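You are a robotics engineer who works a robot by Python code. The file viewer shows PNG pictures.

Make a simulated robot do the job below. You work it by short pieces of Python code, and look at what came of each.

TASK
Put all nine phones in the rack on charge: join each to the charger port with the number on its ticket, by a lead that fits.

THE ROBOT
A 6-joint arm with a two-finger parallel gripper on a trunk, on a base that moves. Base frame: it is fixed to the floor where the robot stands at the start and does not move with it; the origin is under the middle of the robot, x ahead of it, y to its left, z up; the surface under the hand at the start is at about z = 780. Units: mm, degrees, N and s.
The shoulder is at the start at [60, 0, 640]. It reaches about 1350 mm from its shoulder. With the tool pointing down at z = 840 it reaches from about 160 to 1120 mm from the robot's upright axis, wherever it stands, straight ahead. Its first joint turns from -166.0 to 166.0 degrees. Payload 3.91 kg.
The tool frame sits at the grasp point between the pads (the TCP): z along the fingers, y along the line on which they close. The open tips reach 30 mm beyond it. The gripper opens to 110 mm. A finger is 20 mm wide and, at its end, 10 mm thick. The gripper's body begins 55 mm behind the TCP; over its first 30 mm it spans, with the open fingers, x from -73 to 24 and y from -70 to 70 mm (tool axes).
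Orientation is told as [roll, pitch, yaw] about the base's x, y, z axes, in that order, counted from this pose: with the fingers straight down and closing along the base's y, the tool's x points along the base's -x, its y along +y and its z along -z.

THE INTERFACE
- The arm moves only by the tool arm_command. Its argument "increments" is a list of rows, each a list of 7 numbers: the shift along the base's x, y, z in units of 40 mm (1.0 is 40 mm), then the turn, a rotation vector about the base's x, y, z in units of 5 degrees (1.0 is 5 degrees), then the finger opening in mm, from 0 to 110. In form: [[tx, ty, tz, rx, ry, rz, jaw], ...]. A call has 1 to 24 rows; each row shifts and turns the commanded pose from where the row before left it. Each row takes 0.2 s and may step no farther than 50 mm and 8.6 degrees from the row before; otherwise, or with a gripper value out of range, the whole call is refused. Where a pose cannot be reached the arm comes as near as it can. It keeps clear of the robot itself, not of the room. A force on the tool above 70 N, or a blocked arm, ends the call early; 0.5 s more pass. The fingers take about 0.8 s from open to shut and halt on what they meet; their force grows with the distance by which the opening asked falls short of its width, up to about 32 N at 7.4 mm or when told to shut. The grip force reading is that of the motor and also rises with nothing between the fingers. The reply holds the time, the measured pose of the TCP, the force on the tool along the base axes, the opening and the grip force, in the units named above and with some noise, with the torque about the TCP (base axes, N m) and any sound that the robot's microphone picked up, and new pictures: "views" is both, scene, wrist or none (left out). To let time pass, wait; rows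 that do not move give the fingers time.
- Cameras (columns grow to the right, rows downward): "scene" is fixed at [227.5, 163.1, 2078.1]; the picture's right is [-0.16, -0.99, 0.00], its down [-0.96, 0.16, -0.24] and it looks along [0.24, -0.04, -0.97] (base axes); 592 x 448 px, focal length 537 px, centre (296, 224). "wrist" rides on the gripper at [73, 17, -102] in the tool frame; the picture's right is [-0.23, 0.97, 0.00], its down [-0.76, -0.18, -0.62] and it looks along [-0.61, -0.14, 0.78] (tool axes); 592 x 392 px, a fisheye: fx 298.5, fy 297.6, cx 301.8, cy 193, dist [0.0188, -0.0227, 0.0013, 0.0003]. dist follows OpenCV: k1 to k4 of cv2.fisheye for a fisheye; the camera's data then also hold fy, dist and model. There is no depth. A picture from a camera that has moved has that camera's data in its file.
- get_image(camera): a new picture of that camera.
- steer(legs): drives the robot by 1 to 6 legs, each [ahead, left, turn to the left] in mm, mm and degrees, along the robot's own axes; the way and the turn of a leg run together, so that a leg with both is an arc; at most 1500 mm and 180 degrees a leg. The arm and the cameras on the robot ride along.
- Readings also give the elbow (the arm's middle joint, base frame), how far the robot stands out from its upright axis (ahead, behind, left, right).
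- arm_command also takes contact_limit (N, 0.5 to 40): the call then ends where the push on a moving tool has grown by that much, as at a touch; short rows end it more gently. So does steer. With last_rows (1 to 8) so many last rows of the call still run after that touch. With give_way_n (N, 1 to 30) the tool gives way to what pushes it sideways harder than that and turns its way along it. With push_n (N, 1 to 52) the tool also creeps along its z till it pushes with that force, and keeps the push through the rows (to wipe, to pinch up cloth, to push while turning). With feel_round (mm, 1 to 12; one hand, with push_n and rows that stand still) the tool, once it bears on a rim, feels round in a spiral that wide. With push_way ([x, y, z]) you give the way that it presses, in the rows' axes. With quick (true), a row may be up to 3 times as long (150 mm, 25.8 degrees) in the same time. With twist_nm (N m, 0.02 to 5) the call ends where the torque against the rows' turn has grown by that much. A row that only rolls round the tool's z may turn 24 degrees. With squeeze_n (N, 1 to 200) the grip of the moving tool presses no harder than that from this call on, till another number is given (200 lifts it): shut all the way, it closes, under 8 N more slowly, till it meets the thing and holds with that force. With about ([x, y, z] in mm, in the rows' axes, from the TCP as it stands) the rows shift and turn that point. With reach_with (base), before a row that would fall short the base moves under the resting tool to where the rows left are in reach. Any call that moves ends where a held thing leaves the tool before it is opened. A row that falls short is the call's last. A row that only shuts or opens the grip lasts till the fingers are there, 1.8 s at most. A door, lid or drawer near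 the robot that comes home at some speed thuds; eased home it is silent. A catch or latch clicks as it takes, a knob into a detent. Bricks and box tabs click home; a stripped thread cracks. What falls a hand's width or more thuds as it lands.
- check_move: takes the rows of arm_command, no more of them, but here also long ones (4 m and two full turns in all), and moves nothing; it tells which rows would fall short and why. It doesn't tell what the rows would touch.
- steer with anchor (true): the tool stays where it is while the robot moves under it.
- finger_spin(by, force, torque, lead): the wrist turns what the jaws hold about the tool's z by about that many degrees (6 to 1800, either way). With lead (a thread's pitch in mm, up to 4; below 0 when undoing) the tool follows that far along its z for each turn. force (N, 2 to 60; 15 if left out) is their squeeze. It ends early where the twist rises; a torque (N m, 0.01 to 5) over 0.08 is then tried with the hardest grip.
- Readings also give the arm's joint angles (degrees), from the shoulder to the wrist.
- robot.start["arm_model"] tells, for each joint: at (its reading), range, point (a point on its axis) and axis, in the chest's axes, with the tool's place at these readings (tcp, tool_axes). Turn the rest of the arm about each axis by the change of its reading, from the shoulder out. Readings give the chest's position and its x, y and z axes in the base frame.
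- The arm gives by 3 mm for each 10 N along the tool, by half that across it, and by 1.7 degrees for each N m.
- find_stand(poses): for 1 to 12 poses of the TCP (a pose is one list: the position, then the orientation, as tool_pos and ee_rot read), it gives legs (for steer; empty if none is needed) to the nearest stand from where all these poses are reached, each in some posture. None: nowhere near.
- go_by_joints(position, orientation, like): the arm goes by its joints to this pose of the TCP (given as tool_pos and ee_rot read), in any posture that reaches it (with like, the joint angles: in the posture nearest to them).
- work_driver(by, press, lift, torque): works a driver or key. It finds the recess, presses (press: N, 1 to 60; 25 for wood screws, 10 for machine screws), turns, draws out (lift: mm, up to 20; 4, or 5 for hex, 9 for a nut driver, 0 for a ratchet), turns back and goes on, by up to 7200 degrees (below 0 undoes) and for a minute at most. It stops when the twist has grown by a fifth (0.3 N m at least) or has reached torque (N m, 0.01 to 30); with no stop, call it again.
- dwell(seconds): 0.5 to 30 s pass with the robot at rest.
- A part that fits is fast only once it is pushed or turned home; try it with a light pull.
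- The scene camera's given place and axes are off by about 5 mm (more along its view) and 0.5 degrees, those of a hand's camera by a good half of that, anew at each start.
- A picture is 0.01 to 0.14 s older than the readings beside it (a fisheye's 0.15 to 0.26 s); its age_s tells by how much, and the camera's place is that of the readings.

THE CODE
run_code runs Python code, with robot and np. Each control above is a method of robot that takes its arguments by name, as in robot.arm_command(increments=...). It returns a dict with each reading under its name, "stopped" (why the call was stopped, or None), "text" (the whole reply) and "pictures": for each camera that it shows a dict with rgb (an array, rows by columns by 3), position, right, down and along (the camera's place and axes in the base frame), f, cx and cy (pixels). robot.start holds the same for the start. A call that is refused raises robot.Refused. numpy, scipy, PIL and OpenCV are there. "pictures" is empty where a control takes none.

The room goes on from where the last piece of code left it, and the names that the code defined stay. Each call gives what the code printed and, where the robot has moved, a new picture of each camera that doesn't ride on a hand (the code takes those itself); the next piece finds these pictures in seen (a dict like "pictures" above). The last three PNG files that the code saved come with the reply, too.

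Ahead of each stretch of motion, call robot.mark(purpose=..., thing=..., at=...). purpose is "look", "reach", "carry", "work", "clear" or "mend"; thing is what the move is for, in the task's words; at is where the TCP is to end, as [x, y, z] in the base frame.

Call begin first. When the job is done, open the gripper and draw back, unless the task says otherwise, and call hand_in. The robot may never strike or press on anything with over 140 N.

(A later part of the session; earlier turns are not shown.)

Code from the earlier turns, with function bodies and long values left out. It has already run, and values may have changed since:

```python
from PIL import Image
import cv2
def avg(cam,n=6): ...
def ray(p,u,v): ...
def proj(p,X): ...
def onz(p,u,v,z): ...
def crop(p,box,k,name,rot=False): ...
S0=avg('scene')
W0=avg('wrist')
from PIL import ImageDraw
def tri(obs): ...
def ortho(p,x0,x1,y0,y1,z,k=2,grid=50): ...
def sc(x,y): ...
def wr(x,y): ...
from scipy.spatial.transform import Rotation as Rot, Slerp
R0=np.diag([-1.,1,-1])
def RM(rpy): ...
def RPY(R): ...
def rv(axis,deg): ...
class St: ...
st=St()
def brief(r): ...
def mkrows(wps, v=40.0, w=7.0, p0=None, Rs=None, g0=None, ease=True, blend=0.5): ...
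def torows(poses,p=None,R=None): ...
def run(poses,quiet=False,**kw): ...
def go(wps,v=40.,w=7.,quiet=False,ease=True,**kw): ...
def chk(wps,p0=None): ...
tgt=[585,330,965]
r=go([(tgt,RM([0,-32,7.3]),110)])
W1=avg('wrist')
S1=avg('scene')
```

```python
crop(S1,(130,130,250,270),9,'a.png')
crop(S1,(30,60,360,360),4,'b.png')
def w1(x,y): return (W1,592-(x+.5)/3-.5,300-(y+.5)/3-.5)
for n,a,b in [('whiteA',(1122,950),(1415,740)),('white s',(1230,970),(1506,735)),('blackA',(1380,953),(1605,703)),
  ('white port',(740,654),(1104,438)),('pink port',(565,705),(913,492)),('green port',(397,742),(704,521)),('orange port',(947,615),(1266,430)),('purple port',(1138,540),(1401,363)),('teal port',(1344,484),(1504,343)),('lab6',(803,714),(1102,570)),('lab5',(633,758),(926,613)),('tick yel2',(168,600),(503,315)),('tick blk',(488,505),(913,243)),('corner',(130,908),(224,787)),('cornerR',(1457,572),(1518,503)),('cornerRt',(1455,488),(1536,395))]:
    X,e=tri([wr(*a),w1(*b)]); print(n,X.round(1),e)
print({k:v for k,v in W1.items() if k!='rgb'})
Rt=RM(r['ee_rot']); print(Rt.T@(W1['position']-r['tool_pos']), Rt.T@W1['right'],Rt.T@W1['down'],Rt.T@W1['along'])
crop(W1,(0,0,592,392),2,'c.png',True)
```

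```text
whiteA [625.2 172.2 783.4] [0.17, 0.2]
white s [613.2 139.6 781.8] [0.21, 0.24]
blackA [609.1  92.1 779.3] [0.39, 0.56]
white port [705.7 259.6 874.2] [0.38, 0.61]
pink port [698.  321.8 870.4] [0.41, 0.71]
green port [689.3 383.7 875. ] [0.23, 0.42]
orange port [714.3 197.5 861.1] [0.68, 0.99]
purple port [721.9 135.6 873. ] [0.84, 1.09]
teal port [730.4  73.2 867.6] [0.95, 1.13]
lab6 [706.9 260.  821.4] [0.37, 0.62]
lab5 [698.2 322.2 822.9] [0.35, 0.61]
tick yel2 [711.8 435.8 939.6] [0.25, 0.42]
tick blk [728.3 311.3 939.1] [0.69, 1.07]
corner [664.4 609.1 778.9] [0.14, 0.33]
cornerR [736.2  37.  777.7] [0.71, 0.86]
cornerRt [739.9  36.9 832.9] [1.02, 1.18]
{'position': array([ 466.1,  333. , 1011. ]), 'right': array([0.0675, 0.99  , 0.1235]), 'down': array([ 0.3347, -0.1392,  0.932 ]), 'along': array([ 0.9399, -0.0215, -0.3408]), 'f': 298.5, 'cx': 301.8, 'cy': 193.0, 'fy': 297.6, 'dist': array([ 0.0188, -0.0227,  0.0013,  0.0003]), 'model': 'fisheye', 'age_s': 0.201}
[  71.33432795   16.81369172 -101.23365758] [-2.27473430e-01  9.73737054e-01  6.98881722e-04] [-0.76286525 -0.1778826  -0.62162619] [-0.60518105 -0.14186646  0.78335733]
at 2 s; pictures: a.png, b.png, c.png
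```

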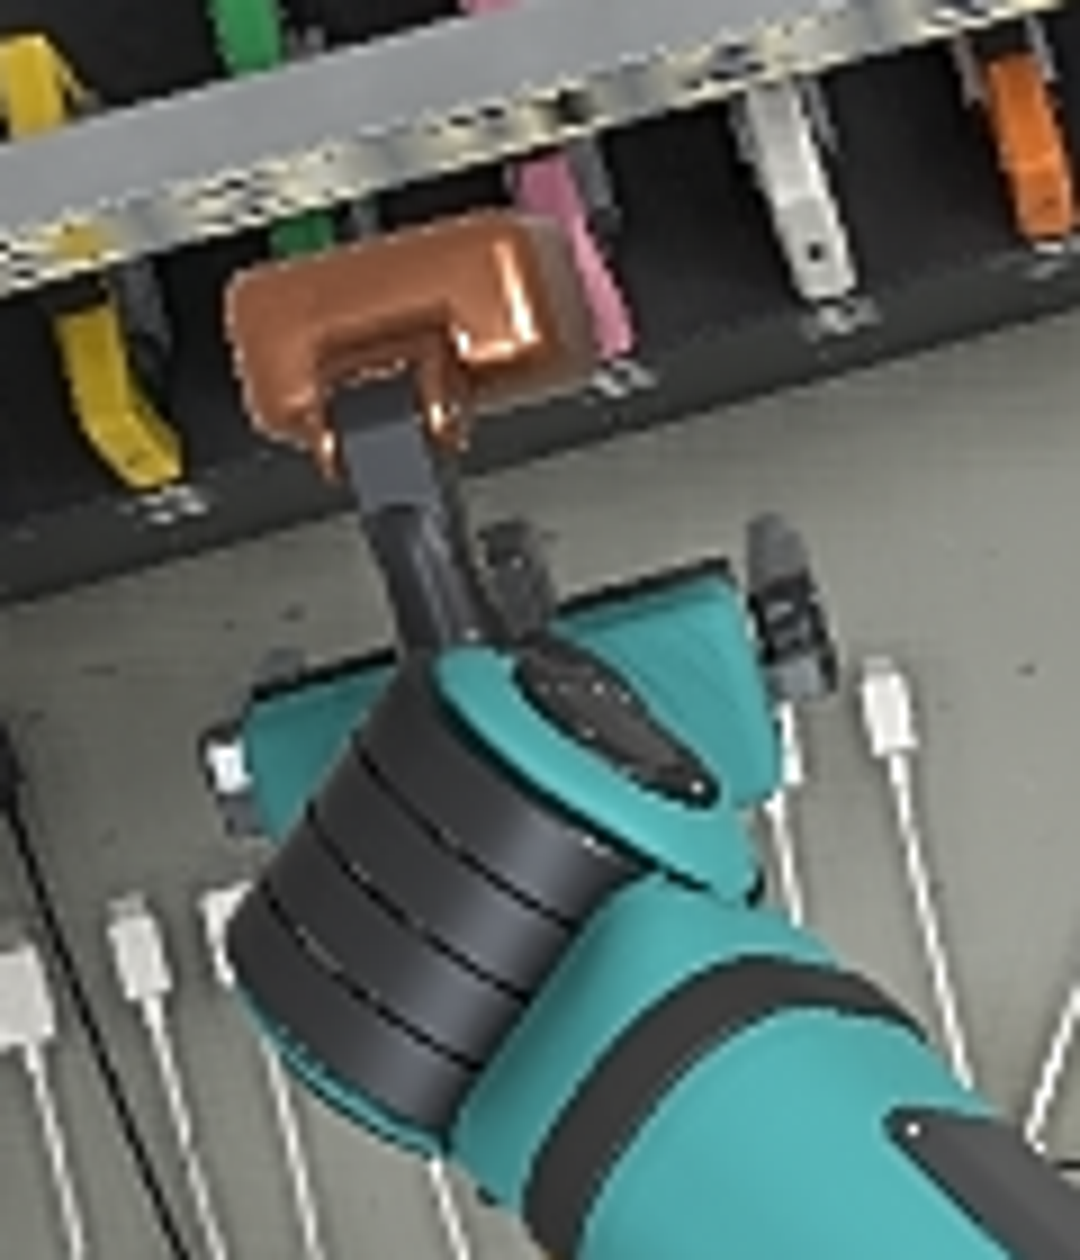

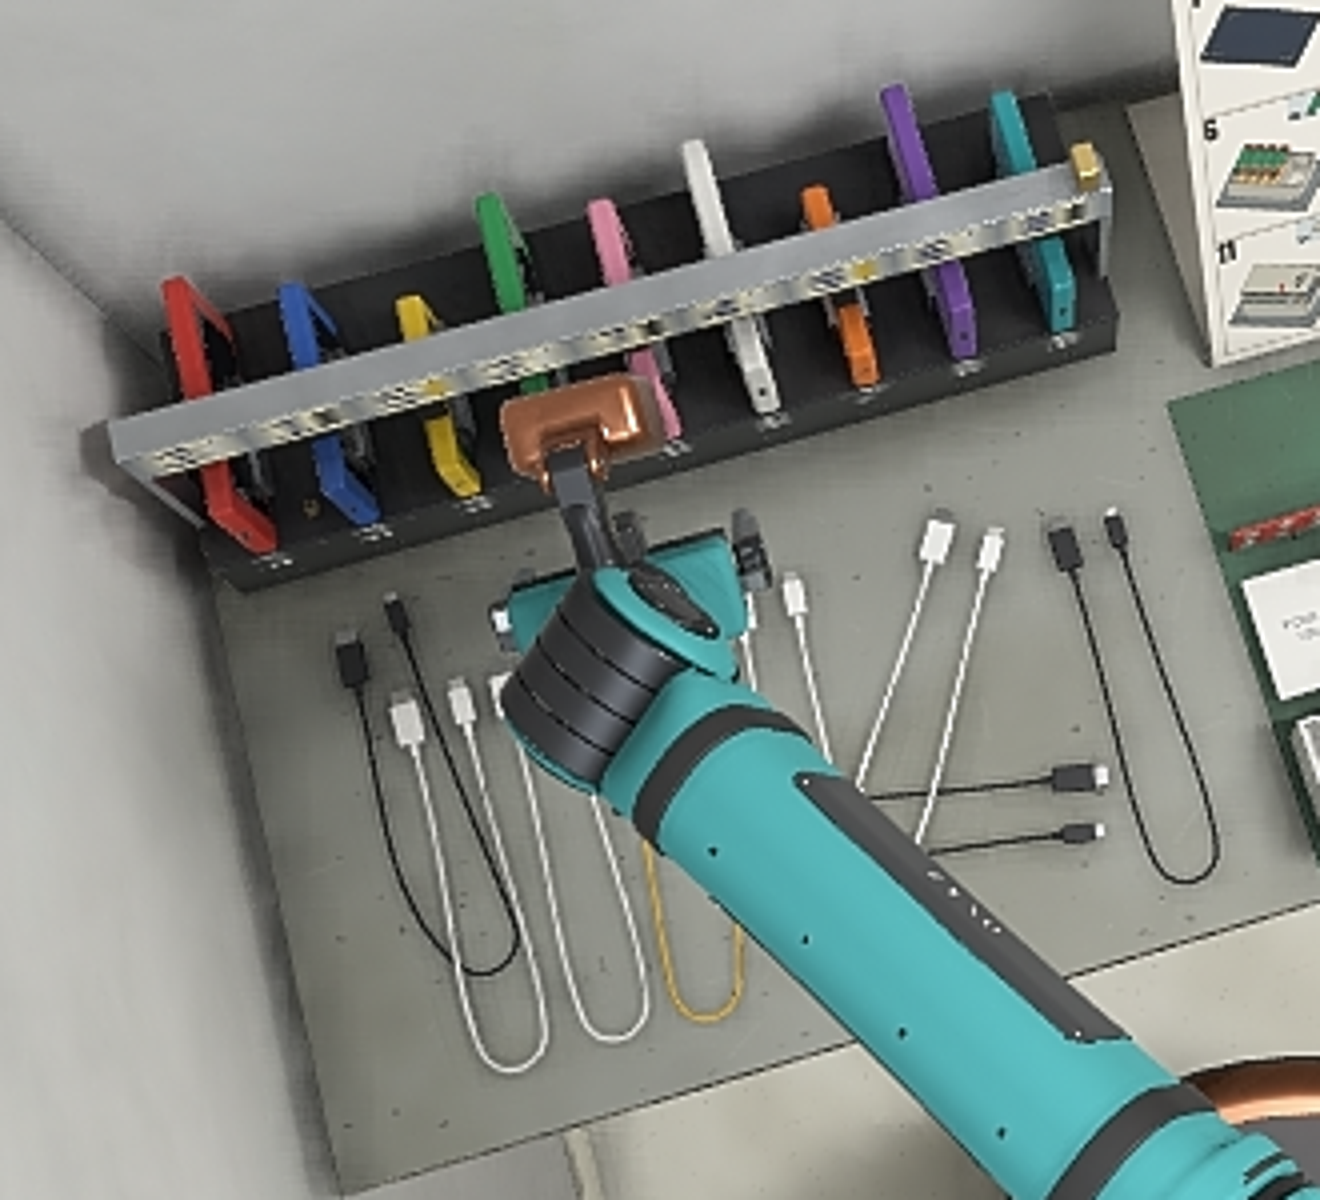

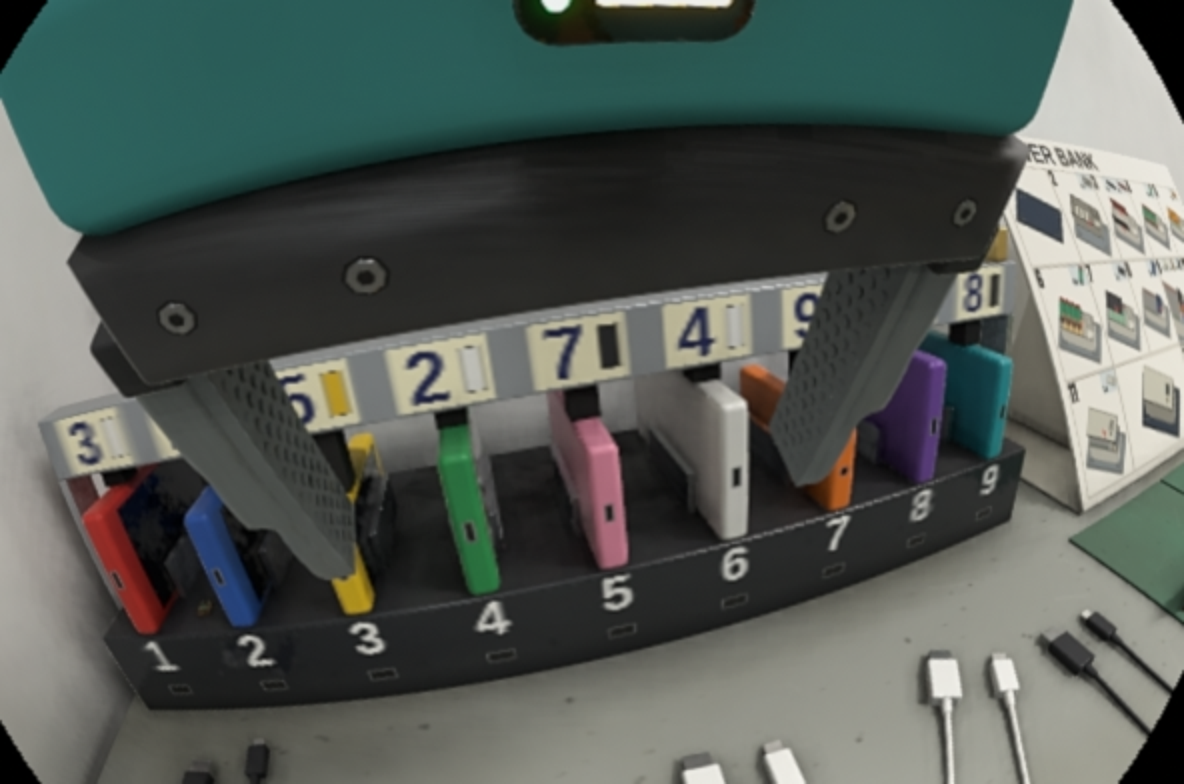

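```python
for i in range(5):
    p=robot.get_image(camera='wrist')['pictures']['wrist']; print(p['position'],p['along'],p['right'])
def intool(p,pos,R):
    q=dict(p); q['position']=R.T@(p['position']-pos)
    for k in('right','down','along'): q[k]=R.T@p[k]
    return q
p0=np.array([590.2,76,1156]); p1=np.array([583.,331,964]); Ra=RM([0,0,0]); Rb=RM([0,-32,7.3])
T0=intool(S0,p0,Ra); T1=intool(S1,p1,Rb)
def drawgrid(T,box,k,name,y=0):
    im=Image.fromarray(T['rgb']).crop(box); im=im.resize((im.width*k,im.height*k),Image.BICUBIC); d=ImageDraw.Draw(im)
    def P(X):
        u=proj(T,X); return ((u[0]-box[0]+.5)*k,(u[1]-box[1]+.5)*k)
    for z,c in((-55,'red'),(-85,'yellow')):
        pts=[P([x,yy,z]) for x,yy in((-73,-70),(-73,70),(24,70),(24,-70),(-73,-70))]; d.line(pts,fill=c)
    d.line([P([0,0,30]),P([0,0,-205])],fill='blue')
    for x in (-73,-100,-130,-160):
        for z in (-55,-85,-110,-135,-160):
            u=P([x,0,z]); d.ellipse([u[0]-2,u[1]-2,u[0]+2,u[1]+2],fill='lime')
            if z in(-55,-160): d.text(u,f'{x},{z}',fill='lime')
    im.save(name)
drawgrid(T0,(250,40,370,200),7,'a.png'); drawgrid(T1,(130,130,250,270),8,'b.png')
for nm,(u,v) in dict(cL=(155.5,162),cR=(191,153.5),cc=(175,164),knob=(186.5,188.5)).items():
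    d=ray(T1,u,v); print(nm,[ (T1['position']+d*(z-T1['position'][2])/d[2]).round() for z in(-55,-85,-110,-135,-160)])
for nm,(u,v) in dict(cL=(283,66),cR=(318,60)).items():
    d=ray(T0,u,v); print(nm,[ (T0['position']+d*(z-T0['position'][2])/d[2]).round() for z in(-55,-85,-110,-135,-160)])
```

```text
[ 466.1  333.  1011. ] [ 0.9399 -0.0215 -0.3408] [0.0675 0.99   0.1235]
[ 466.1  333.  1011. ] [ 0.9399 -0.0215 -0.3408] [0.0675 0.99   0.1235]
[ 466.1  333.  1011. ] [ 0.9399 -0.0215 -0.3408] [0.0675 0.99   0.1235]
[ 466.1  333.  1011. ] [ 0.9399 -0.0215 -0.3408] [0.0675 0.99   0.1235]
[ 466.1  333.  1011. ] [ 0.9399 -0.0215 -0.3408] [0.0675 0.99   0.1235]
cL [array([-118.,   38.,  -55.]), array([-122.,   33.,  -85.]), array([-126.,   30., -110.]), array([-129.,   26., -135.]), array([-133.,   22., -160.])]
cR [array([-116.,  -34.,  -55.]), array([-120.,  -36.,  -85.]), array([-124.,  -38., -110.]), array([-127.,  -40., -135.]), array([-131.,  -42., -160.])]
cc [array([-104.,    3.,  -55.]), array([-109.,   -1.,  -85.]), array([-112.,   -4., -110.]), array([-116.,   -7., -135.]), array([-120.,   -9., -160.])]
knob [array([-50.,  -4., -55.]), array([-56.,  -7., -85.]), array([ -61.,  -10., -110.]), array([ -66.,  -13., -135.]), array([ -71.,  -15., -160.])]
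cL [array([-147.,   28.,  -55.]), array([-129.,   30.,  -85.]), array([-114.,   32., -110.]), array([-100.,   33., -135.]), array([ -85.,   35., -160.])]
cR [array([-148.,  -36.,  -55.]), array([-131.,  -32.,  -85.]), array([-116.,  -29., -110.]), array([-101.,  -25., -135.]), array([ -87.,  -21., -160.])]
at 2 s; pictures: a.png, b.png
```

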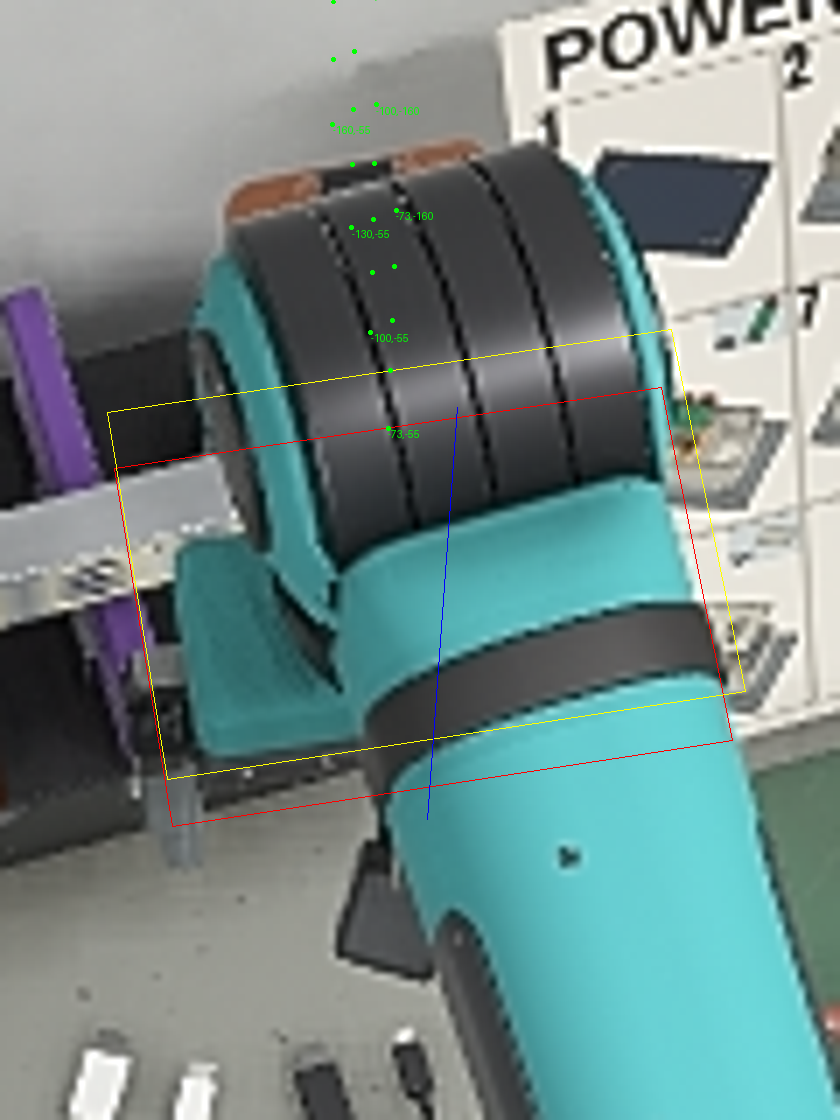

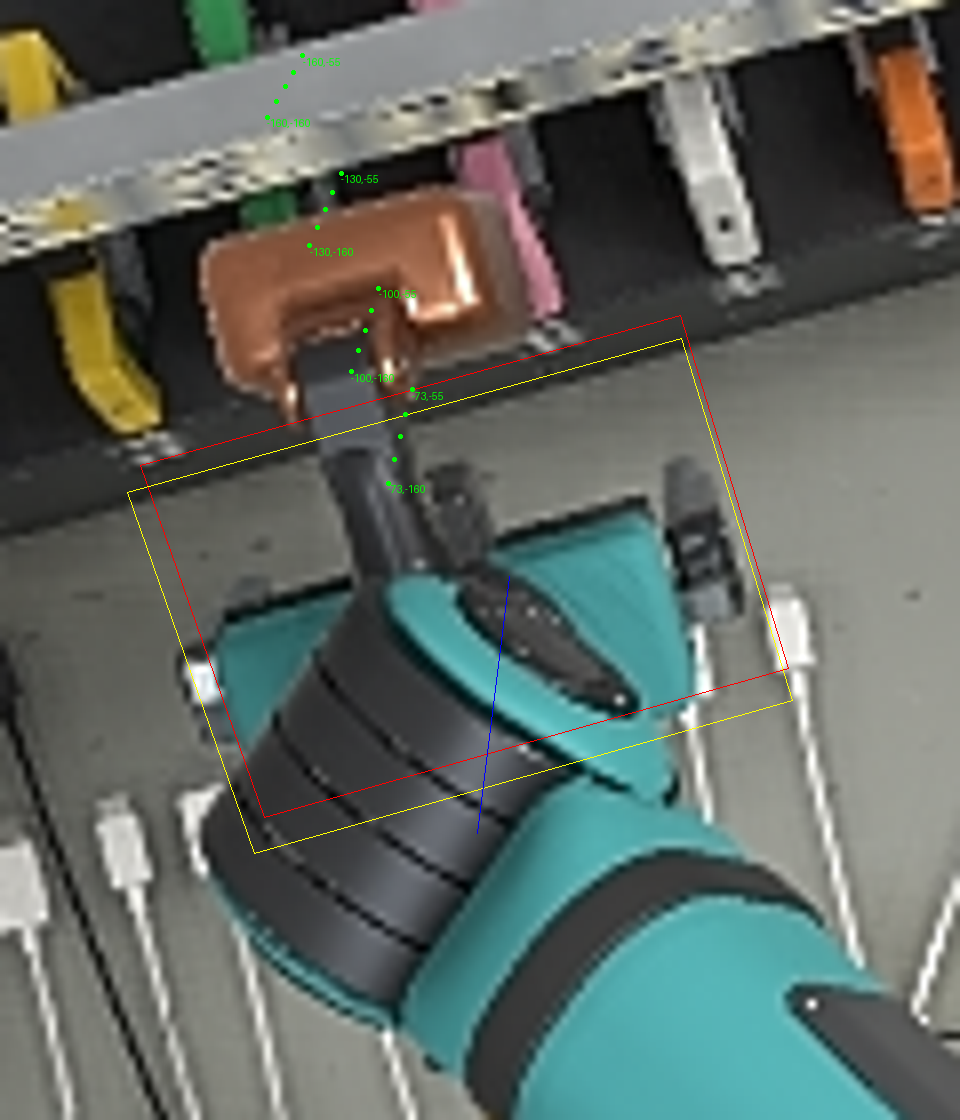

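```python
PHI=7.3; O=np.array([698.,322,0]); 
def frame():
    global U,V,B
    U=np.array([np.cos(np.radians(PHI)),np.sin(np.radians(PHI)),0]); V=np.array([-U[1],U[0],0]); B=np.stack([U,V,[0,0,1.]],1)
frame()
def toR(X): return (np.asarray(X,float)-O)@B
def toW(q): return O+np.asarray(q,float)@B.T
crop(S1,(0,60,260,448),3,'a.png')
crop(W1,(440,0,592,220),6,'b.png',True)
for uv,z in [((172.5,343),0),((197,446),0),((177,343),0),((203,446),0),((172.5,343),80),((197,446),80),((115,358),780),((84,205),780),((1,88),780),((1,88),1200)]:
    print(uv,z,toR(onz(S1,*uv,z)).round())
def onu(p,u,v,uu=0):
    d=ray(p,u,v)@B; c=toR(p['position']); return c+d*(uu-c[0])/d[0]
for i,xy in enumerate([(270,757),(410,751),(574,735),(752,707),(933,669),(1102,625),(1250,579),(1374,535),(1476,494)]):
    print(i+1,onu(*w1(*xy)).round(1))
for xy in [(176,593),(328,588),(704,521),(913,492),(1104,438),(1266,430),(1401,363),(1504,343)]:
    print(onu(*w1(*xy)).round(1))
for xy in [(150,895),(200,770)]: print(toR(onz(*w1(*xy),780)).round())
```

```text
(172.5, 343) 0 [-295.  332.    0.]
(197, 446) 0 [-675.  331.    0.]
(177, 343) 0 [-300.  316.    0.]
(203, 446) 0 [-681.  310.    0.]
(172.5, 343) 80 [-303.  316.   80.]
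(197, 446) 80 [-668.  315.   80.]
(115, 358) 780 [-362.  308.  780.]
(84, 205) 780 [ 27. 306. 780.]
(1, 88) 780 [410. 456. 780.]
(1, 88) 1200 [ 120.  276. 1200.]
1 [  0.  251.6 798.8]
2 [  0.  188.9 798.1]
3 [ -0.  125.6 797.4]
4 [  0.   62.7 797.2]
5 [ 0.000e+00 -4.000e-01  7.969e+02]
6 [  0.  -63.1 796.4]
7 [   0.  -125.7  796. ]
8 [   0.  -188.2  795.3]
9 [   0.  -251.3  794.7]
[  0.  251.2 875.7]
[  0.  187.9 871.2]
[  0.   62.2 874.2]
[ 0.000e+00 -7.000e-01  8.698e+02]
[  0.  -63.5 873.5]
[  -0.  -126.4  860.4]
[   0.  -189.4  871.9]
[   0.  -252.4  866.7]
[-59. 304. 780.]
[ 13. 307. 780.]
at 2 s; pictures: a.png, b.png
```

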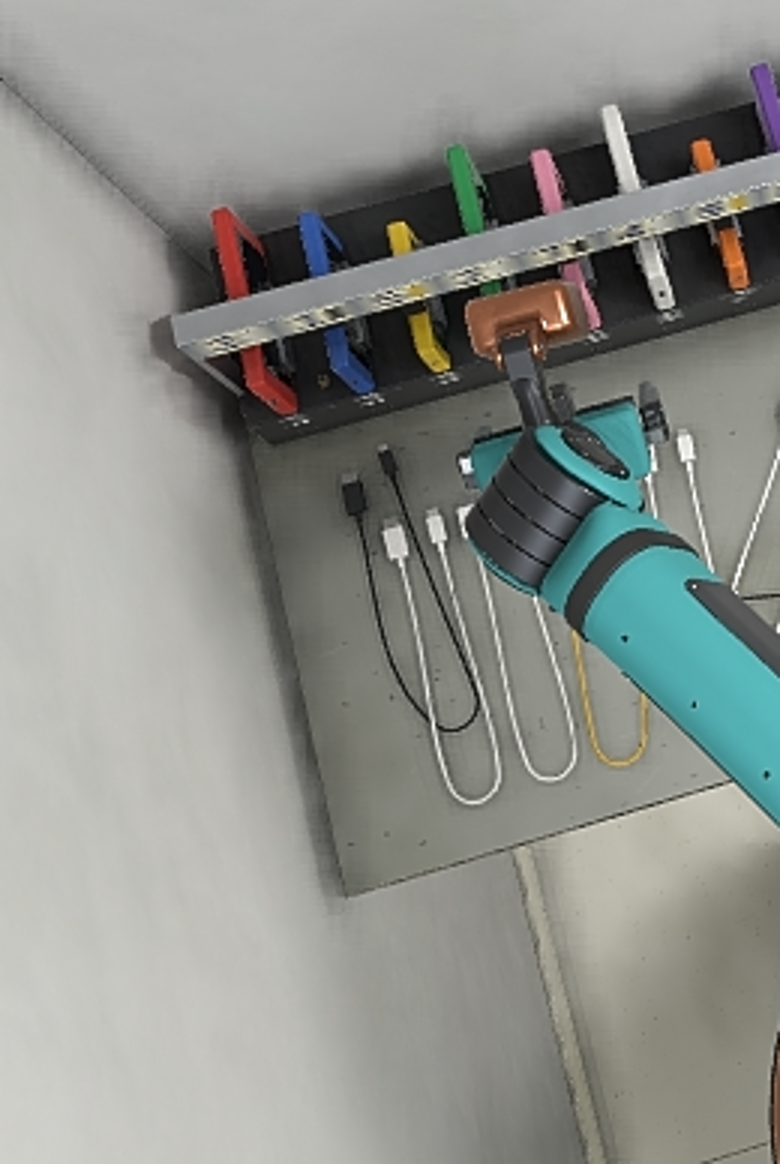

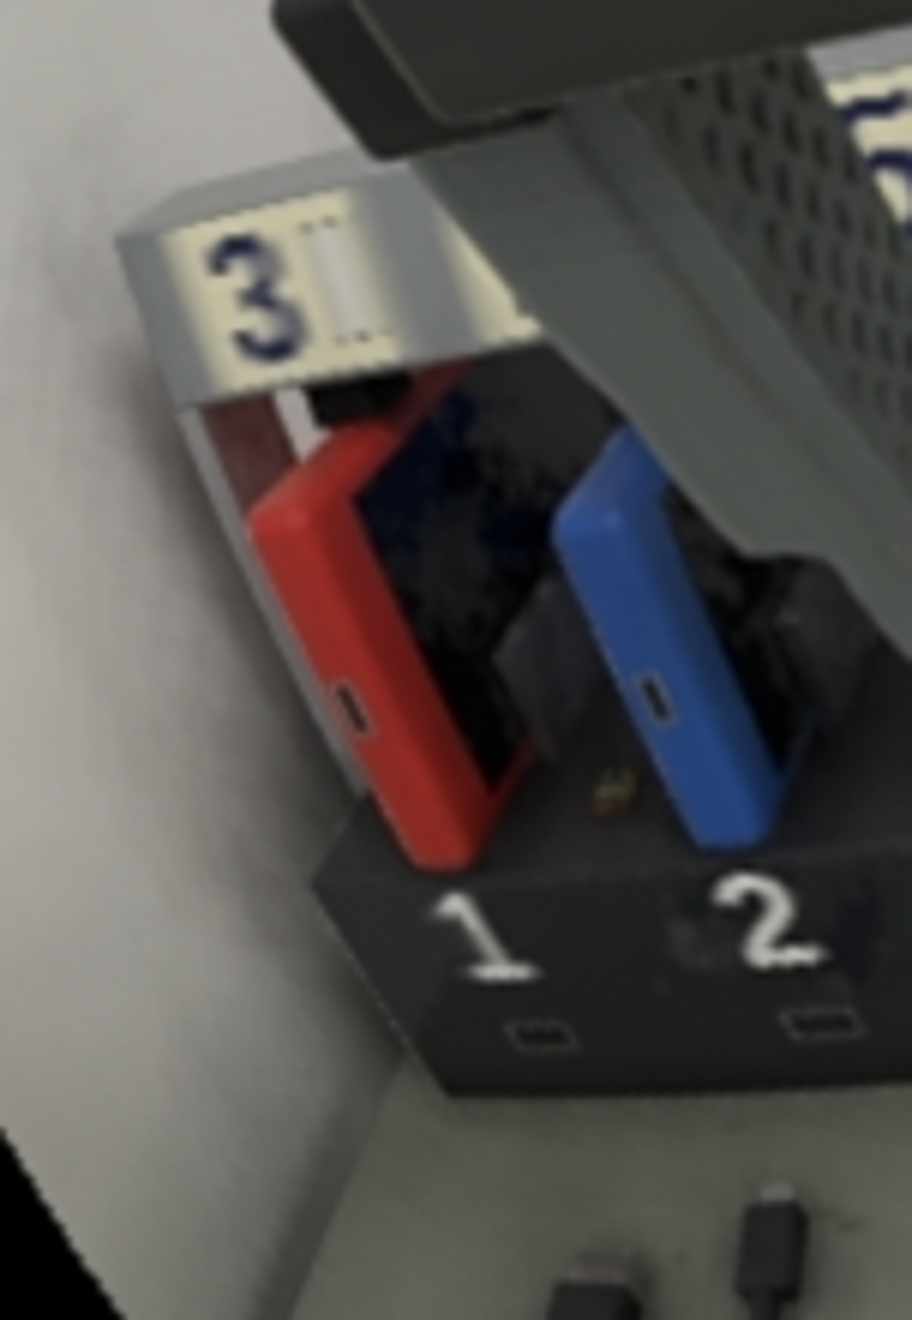

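```python
CT=dict(W1); CT['position']=np.array([73.3,16.8,-101.8])
for k in('right','down','along'): CT[k]=Rb.T@W1[k]
CT['right']=np.array([-0.2268,0.9739,0.001]);CT['down']=np.array([-0.7629,-0.1771,-0.6218]);CT['along']=np.array([-0.6054,-0.1417,0.7832])
def onax(p,u,v,ax,val):
    d=ray(p,u,v); return p['position']+d*(val-p['position'][ax])/d[ax]
def w2(x,y): return (592-(x+.5)/2-.5,392-(y+.5)/2-.5)
for n,xy in dict(bl=(148,385),br=(981,260),ul=(70,262),ur=(1028,152),tl=(55,210),tl2=(0,100),tr=(1035,115),tr2=(1073,0)).items():
    print(n,onax(CT,*w2(*xy),2,-55).round(1),onax(CT,*w2(*xy),0,24).round(1),onax(CT,*w2(*xy),0,20).round(1))
for n,xy in dict(tipL=(353,570),tipL2=(352,510),tipR=(800,484),tipR2=(773,436),baseL=(268,360),baseL2=(215,375),baseR=(828,270),baseR2=(885,268)).items():
    print(n,onax(CT,*w2(*xy),1,55 if 'L' in n else -55).round(1))
crop(S1,(0,60,140,220),8,'a.png')
crop(S1,(280,0,592,130),4,'b.png')
for uv in [(502,31),(590,8),(293,85),(312,85)]:
    print(uv,toR(onz(S1,*uv,780)).round())
```

```text
bl [ 23.3  59.8 -55. ] [ 24.   59.2 -55.6] [ 20.   62.6 -51.9]
br [ 24.8 -58.4 -55. ] [ 24.  -59.7 -54.2] [ 20.  -65.9 -50.3]
ul [-14.3  91.4 -55. ] [ 24.   58.8 -75.5] [ 20.   62.2 -73.3]
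ur [ -11.6 -113.4  -55. ] [ 24.  -58.8 -74.6] [ 20.  -65.  -72.4]
tl [-41.8 110.9 -55. ] [ 24.   57.1 -81.8] [ 20.   60.4 -80.1]
tl2 [-270.5  301.9  -55. ] [ 24.   57.7 -95.1] [ 20.   61.  -94.5]
tr [ -35.8 -146.4  -55. ] [ 24.  -56.9 -80.7] [ 20.  -62.9 -78.9]
tr2 [ -677.3 -1104.6   -55. ] [ 24.  -56.9 -98.7] [ 20.  -62.8 -98.5]
tipL [17.2 55.  18.1]
tipL2 [ 1.1 55.  19.2]
tipR [ 15.4 -55.   25.9]
tipR2 [ -1.5 -55.   27.7]
baseL [ -1.2  55.  -31.6]
baseL2 [ 15.8  55.  -46.9]
baseR [ -5.3 -55.  -27.6]
baseR2 [  9.3 -55.  -40.3]
(502, 31) [ 190. -888.  780.]
(590, 8) [  188. -1150.   780.]
(293, 85) [ 196. -293.  780.]
(312, 85) [ 182. -341.  780.]
at 2 s; pictures: a.png, b.png
```

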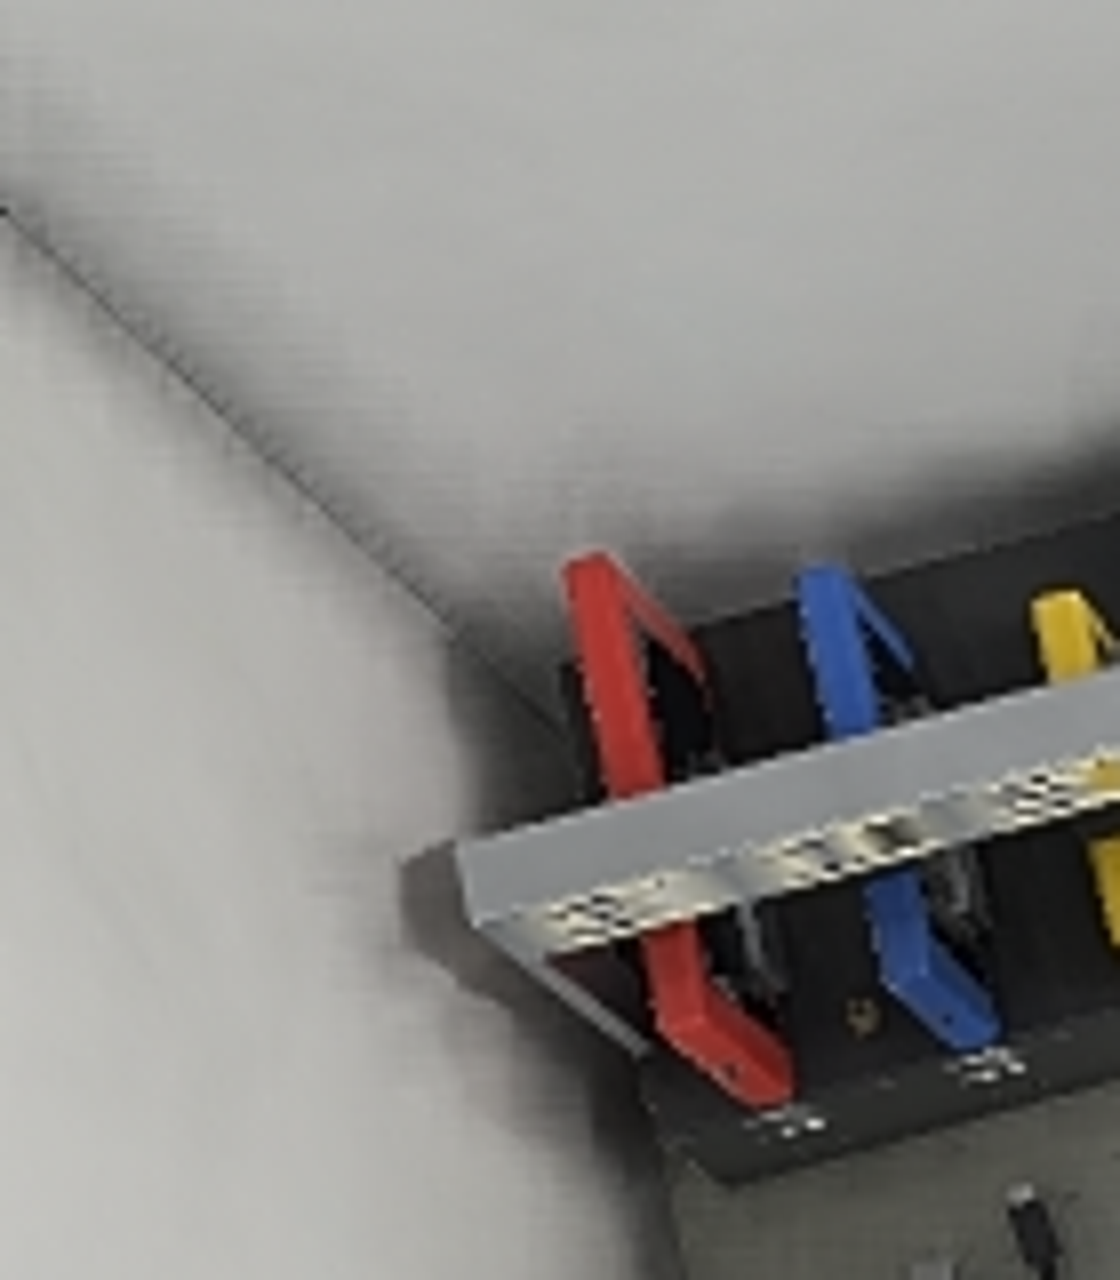

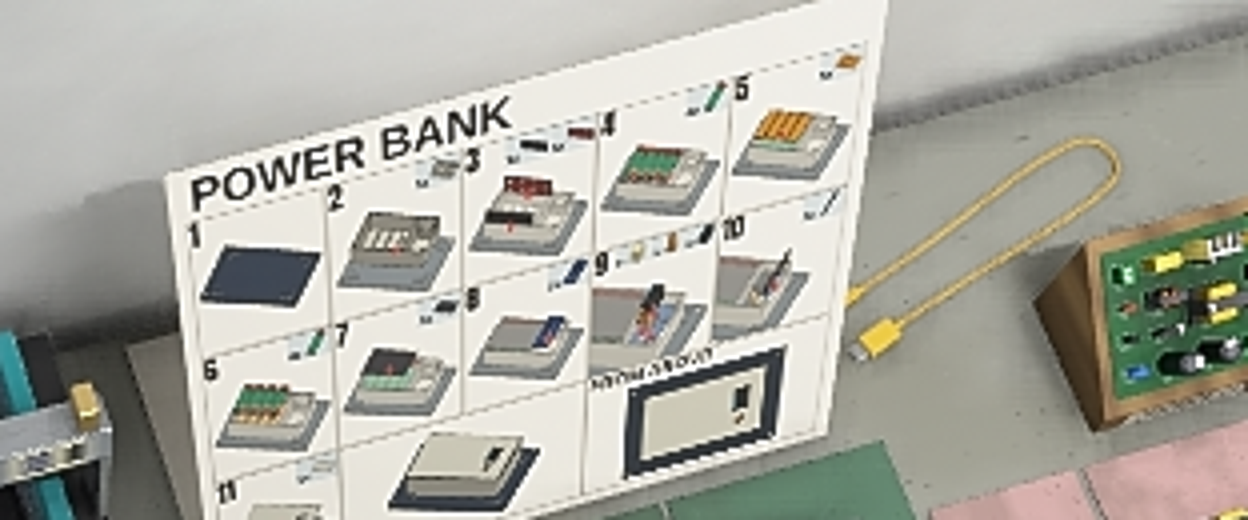

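```python
import itertools
def boxpts(x,y,z,n=3): return np.array(list(itertools.product(np.linspace(*x,n),np.linspace(*y,n),np.linspace(*z,n))))
CAMP=np.array([73.3,16.8,-101.8])
cam_pts=np.array([CAMP+a*CT['along']+b*CT['right']+c*CT['down'] for a in(-26,3) for b in(-15,15) for c in(-15,15)])
sph=np.array([[np.cos(a)*np.cos(b),np.sin(a)*np.cos(b),np.sin(b)] for a in np.linspace(0,6.28,13) for b in np.linspace(-1.57,1.57,7)])
def parts(g):
    return dict(fing=np.vstack([boxpts((-10,10),(-g/2-10,g/2+10),(0,30)),boxpts((-10,10),(-g/2-15,g/2+15),(-55,0))]),body=boxpts((-24,24),(-60,60),(-130,-55),5),
      copper=boxpts((-120,-65),(-35,35),(-135,-85),4),cam=cam_pts,wrist=sph*58+[0,0,-205])
def dbox(q,lo,hi):
    d=np.maximum(np.array(lo)-q,q-np.array(hi)); return np.linalg.norm(np.maximum(d,0),axis=1)+np.minimum(d.max(1),0)
OBS=dict(bench=((-365,-2000,700),(190,305,780)),wall=((-2000,316,0),(300,400,3000)),rack=((0,-290,780),(170,290,916)),bar=((25,-295,830),(60,295,975)),back=((190,-2000,0),(300,400,3000)),poster=((-30,-860,780),(190,-335,1100)))
def clear(poses,lim=15):
    out={}
    for p,R,g in poses:
        for n,P in parts(g).items():
            q=toR(p+P@R.T)
            for o,(lo,hi) in OBS.items():
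                d=dbox(q,lo,hi).min()
                if d<lim: out[n+'/'+o]=round(min(out.get(n+'/'+o,99),d),1)
    return out
CORN=np.array([10.,0,30])
def RG(a,psi=0,roll=0):   # psi: plug heading relative to the rack's u; roll about the plug axis
    return rv([0,0,1],PHI+psi)@rv([1,0,0],roll)@RM([0,-a,0])
def tcp(q,R,c=None): return toW(q)-R@(CORN if c is None else c)
R=RG(50,-1); tgt=tcp([-85,228,830],R)
ps=mkrows([(tgt,R,28)]); print(clear(ps)); chk([(tgt,R,28)])
robot.mark(purpose='reach',thing='USB plug of the left black lead',at=tgt.tolist())
r=run(ps); print(tgt)
W2=avg('wrist'); crop(W2,(0,0,592,280),3,'a.png',True)
def campose(p):
    Rc=np.stack([p['right'],p['down'],p['along']],1); Rm=np.stack([CT['right'],CT['down'],CT['along']],1)
    R=Rot.from_matrix(Rc@Rm.T).as_matrix(); return p['position']-R@CAMP,R
pp,RR=campose(W2); print(pp,RPY(RR),RPY(R))
```

```text
{}
every row is in reach
t 5.0 pos [565.9, 533.9, 855.5] rot [-0.2, -49.8, 6.4] F [-0.2, -0.5, 0.8] T [0.01, -0.01, -0.02] gap 28.2 0.0 q [-56.0, 7.5, 0.0, 112.2, -61.7, 41.4, 91.4]  
[568.26475149 535.53495896 856.94407272]
[567.07167924 534.30261342 856.11869203] [ -0.24174707 -49.84294295   6.62201989] [-1.59027734e-15 -5.00000000e+01  6.30000000e+00]
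at 5 s; pictures: scene, a.png
```

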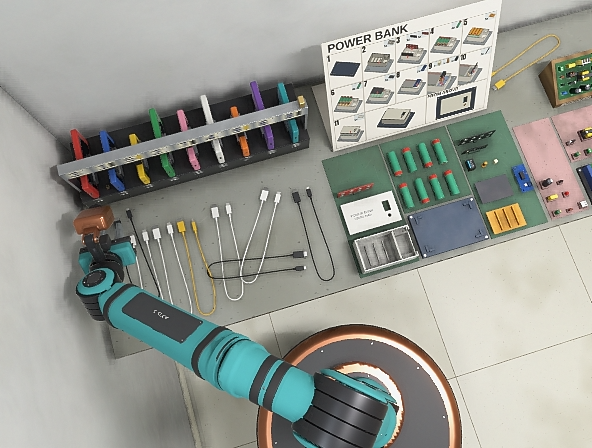

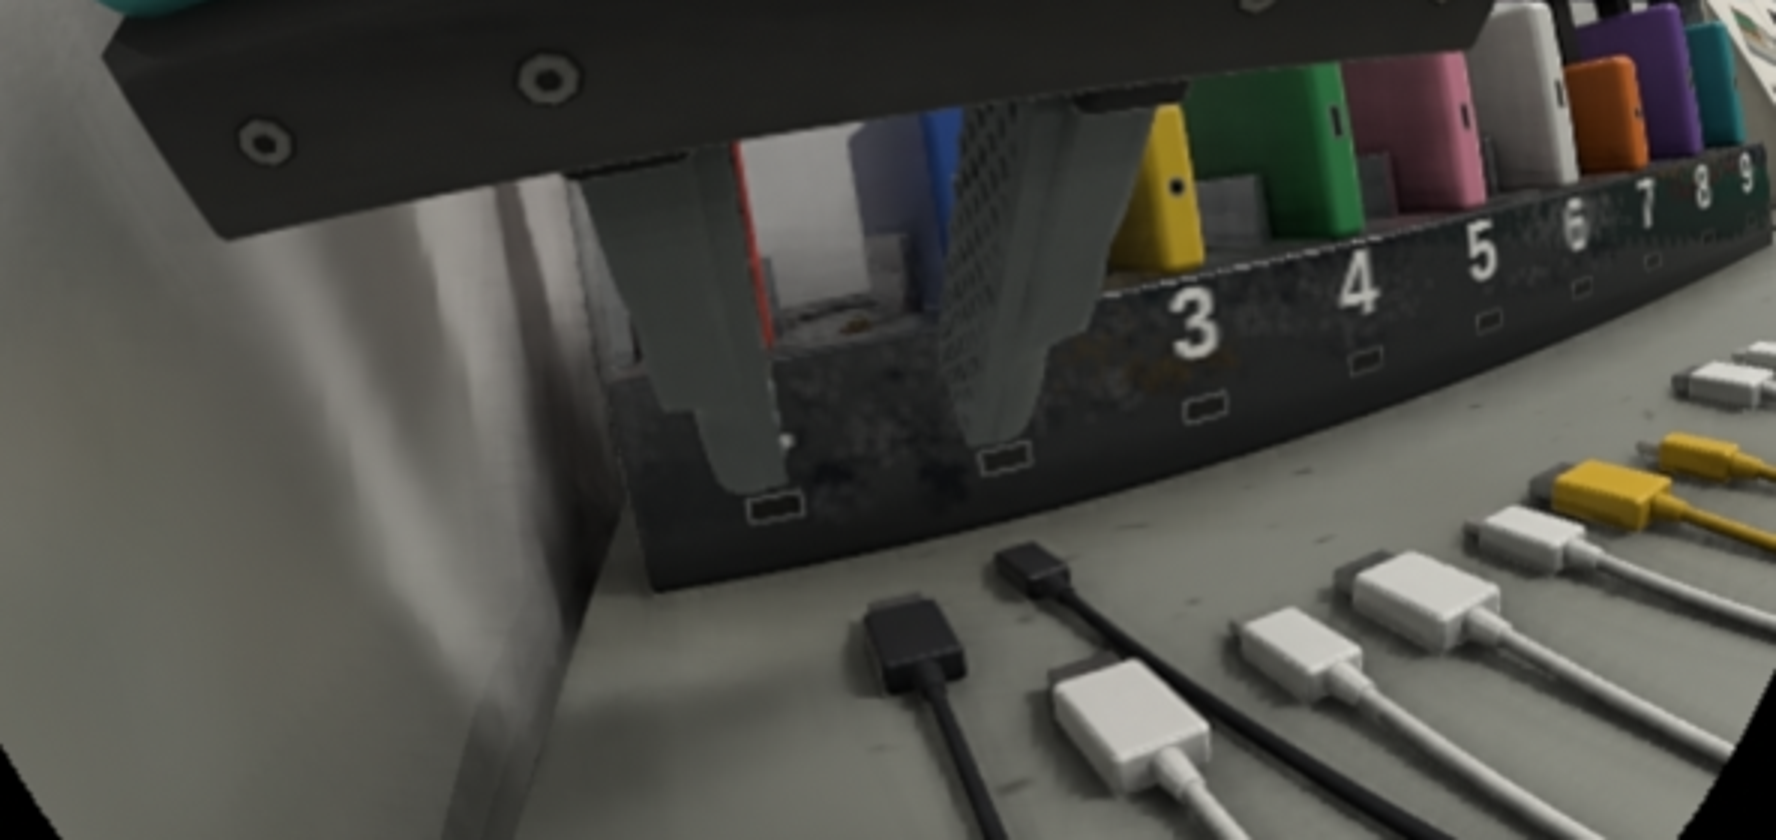

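```python
def zoom(p,cu,cv,w,h,k,name=None,gam=1.0,lines=(),pts=(),ticks=True):
    # upright (rotated 180) zoom around raw pixel (cu,cv); tick labels are raw pixel coords
    us=cu-(np.arange(w*k)-(w*k-1)/2)/k; vs=cv-(np.arange(h*k)-(h*k-1)/2)/k
    mu,mv=np.meshgrid(us,vs); a=cv2.remap(p['rgb'].astype(np.float32),mu.astype(np.float32),mv.astype(np.float32),cv2.INTER_CUBIC)
    a=255*(np.clip(a,0,255)/255)**gam
    im=Image.fromarray(a.astype(np.uint8)); d=ImageDraw.Draw(im)
    f=lambda uv:((cu-uv[0])*k+(w*k-1)/2,(cv-uv[1])*k+(h*k-1)/2)
    if ticks:
        for u in range(int(cu-w/2)//10*10,int(cu+w/2)+10,10):
            x=f((u,0))[0]; d.line([(x,0),(x,6)],fill='red'); d.text((x-8,7),str(u),fill='red')
        for v in range(int(cv-h/2)//10*10,int(cv+h/2)+10,10):
            y=f((0,v))[1]; d.line([(0,y),(6,y)],fill='red'); d.text((8,y-5),str(v),fill='red')
    for L,c in lines:
        d.line([f(x) for x in L],fill=c)
    for x,c in pts:
        x=f(x); d.ellipse([x[0]-2,x[1]-2,x[0]+2,x[1]+2],fill=c)
    if name: im.save(name)
    return im
def fl(C,g):
    out=[]
    for s in(1,-1):
        out.append((proj(C,np.array([[10,s*g/2,-20],[10,s*g/2,30],[-10,s*g/2,30],[-10,s*g/2,-20]])),'yellow'))
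        out.append((proj(C,np.array([[10,s*g/2,30],[10,s*(g/2+10),30],[10,s*(g/2+10),0]])),'yellow'))
    return out
W2=avg('wrist',12)
zoom(W2,305,175,180,140,8,'a.png',0.6,fl(CT,28.2))
zoom(W2,230,70,180,130,8,'b.png',0.7)
```

```text
at 5 s; pictures: a.png, b.png
```

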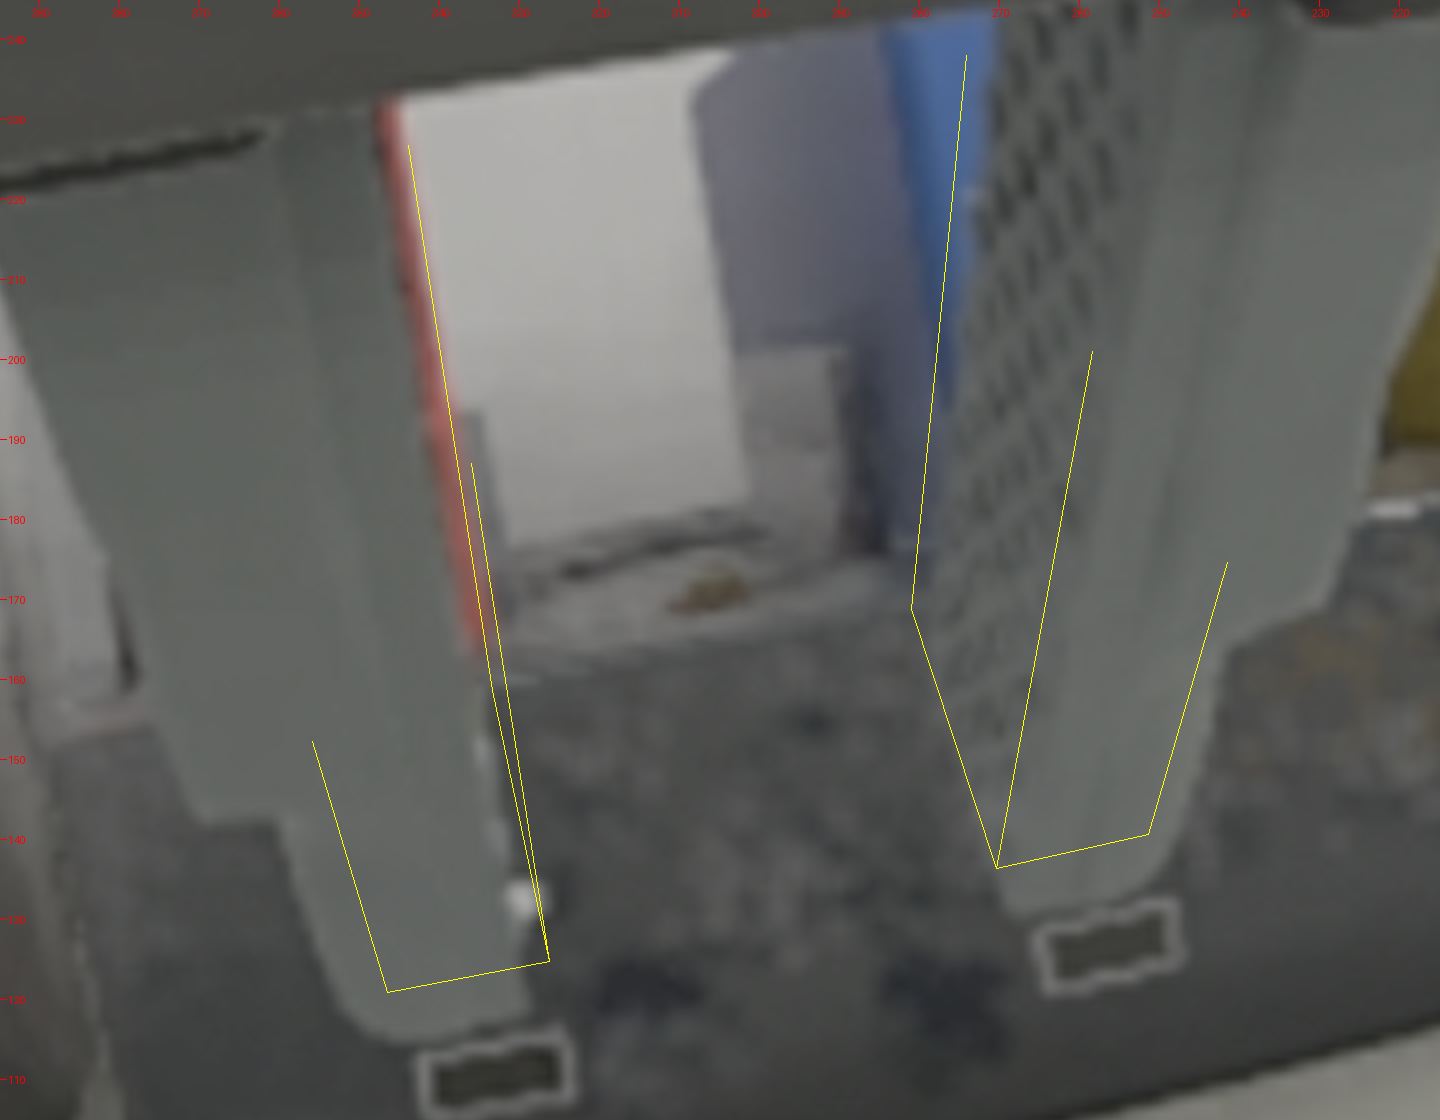

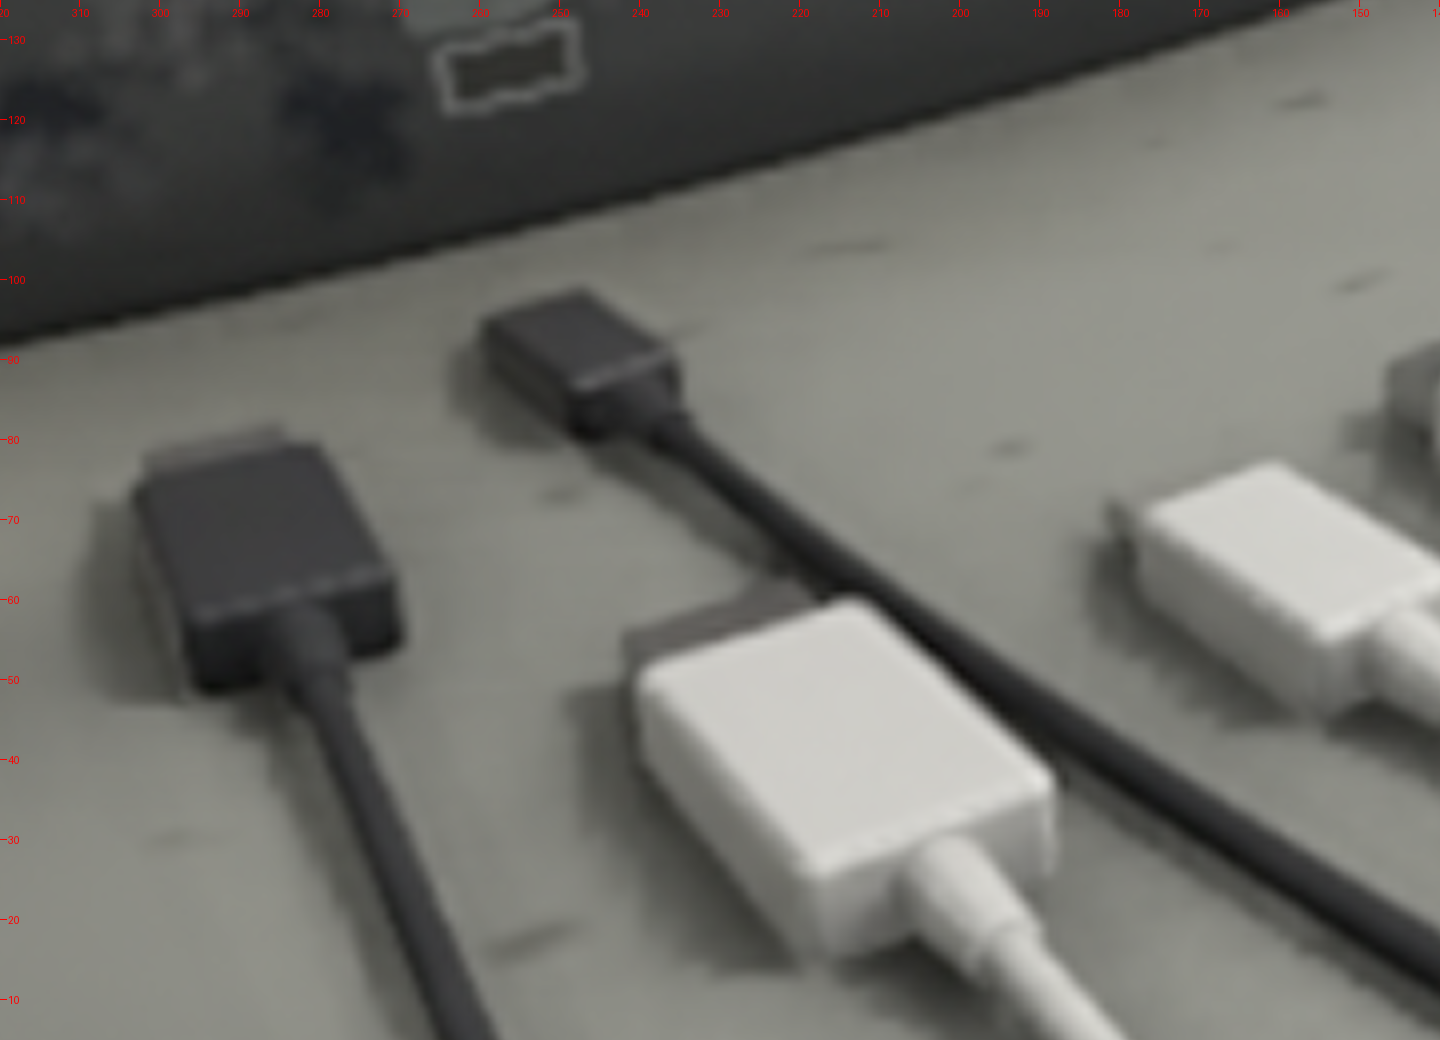

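```python
def face(p,v0,v1,z0,z1,k=4,u=0.):
    vs=v1-(np.arange(int((v1-v0)*k))+.5)/k; zs=z1-(np.arange(int((z1-z0)*k))+.5)/k
    q=np.stack(np.broadcast_arrays(u,vs[None,:],zs[:,None]),-1); uv=proj(p,toW(q)).astype(np.float32)
    return cv2.remap(p['rgb'].astype(np.float32),uv[...,0],uv[...,1],cv2.INTER_CUBIC)
def sv(a,name,gam=1.): Image.fromarray((255*(np.clip(a,0,255)/255)**gam).astype(np.uint8)).save(name)
sv(np.vstack([face(p,-300,300,770,920,3) for p in (W0,W1,W2)]),'a.png',0.65)
zoom(W2,150,200,180,110,8,'b.png',0.8)
```

```text
at 5 s; pictures: a.png, b.png
```

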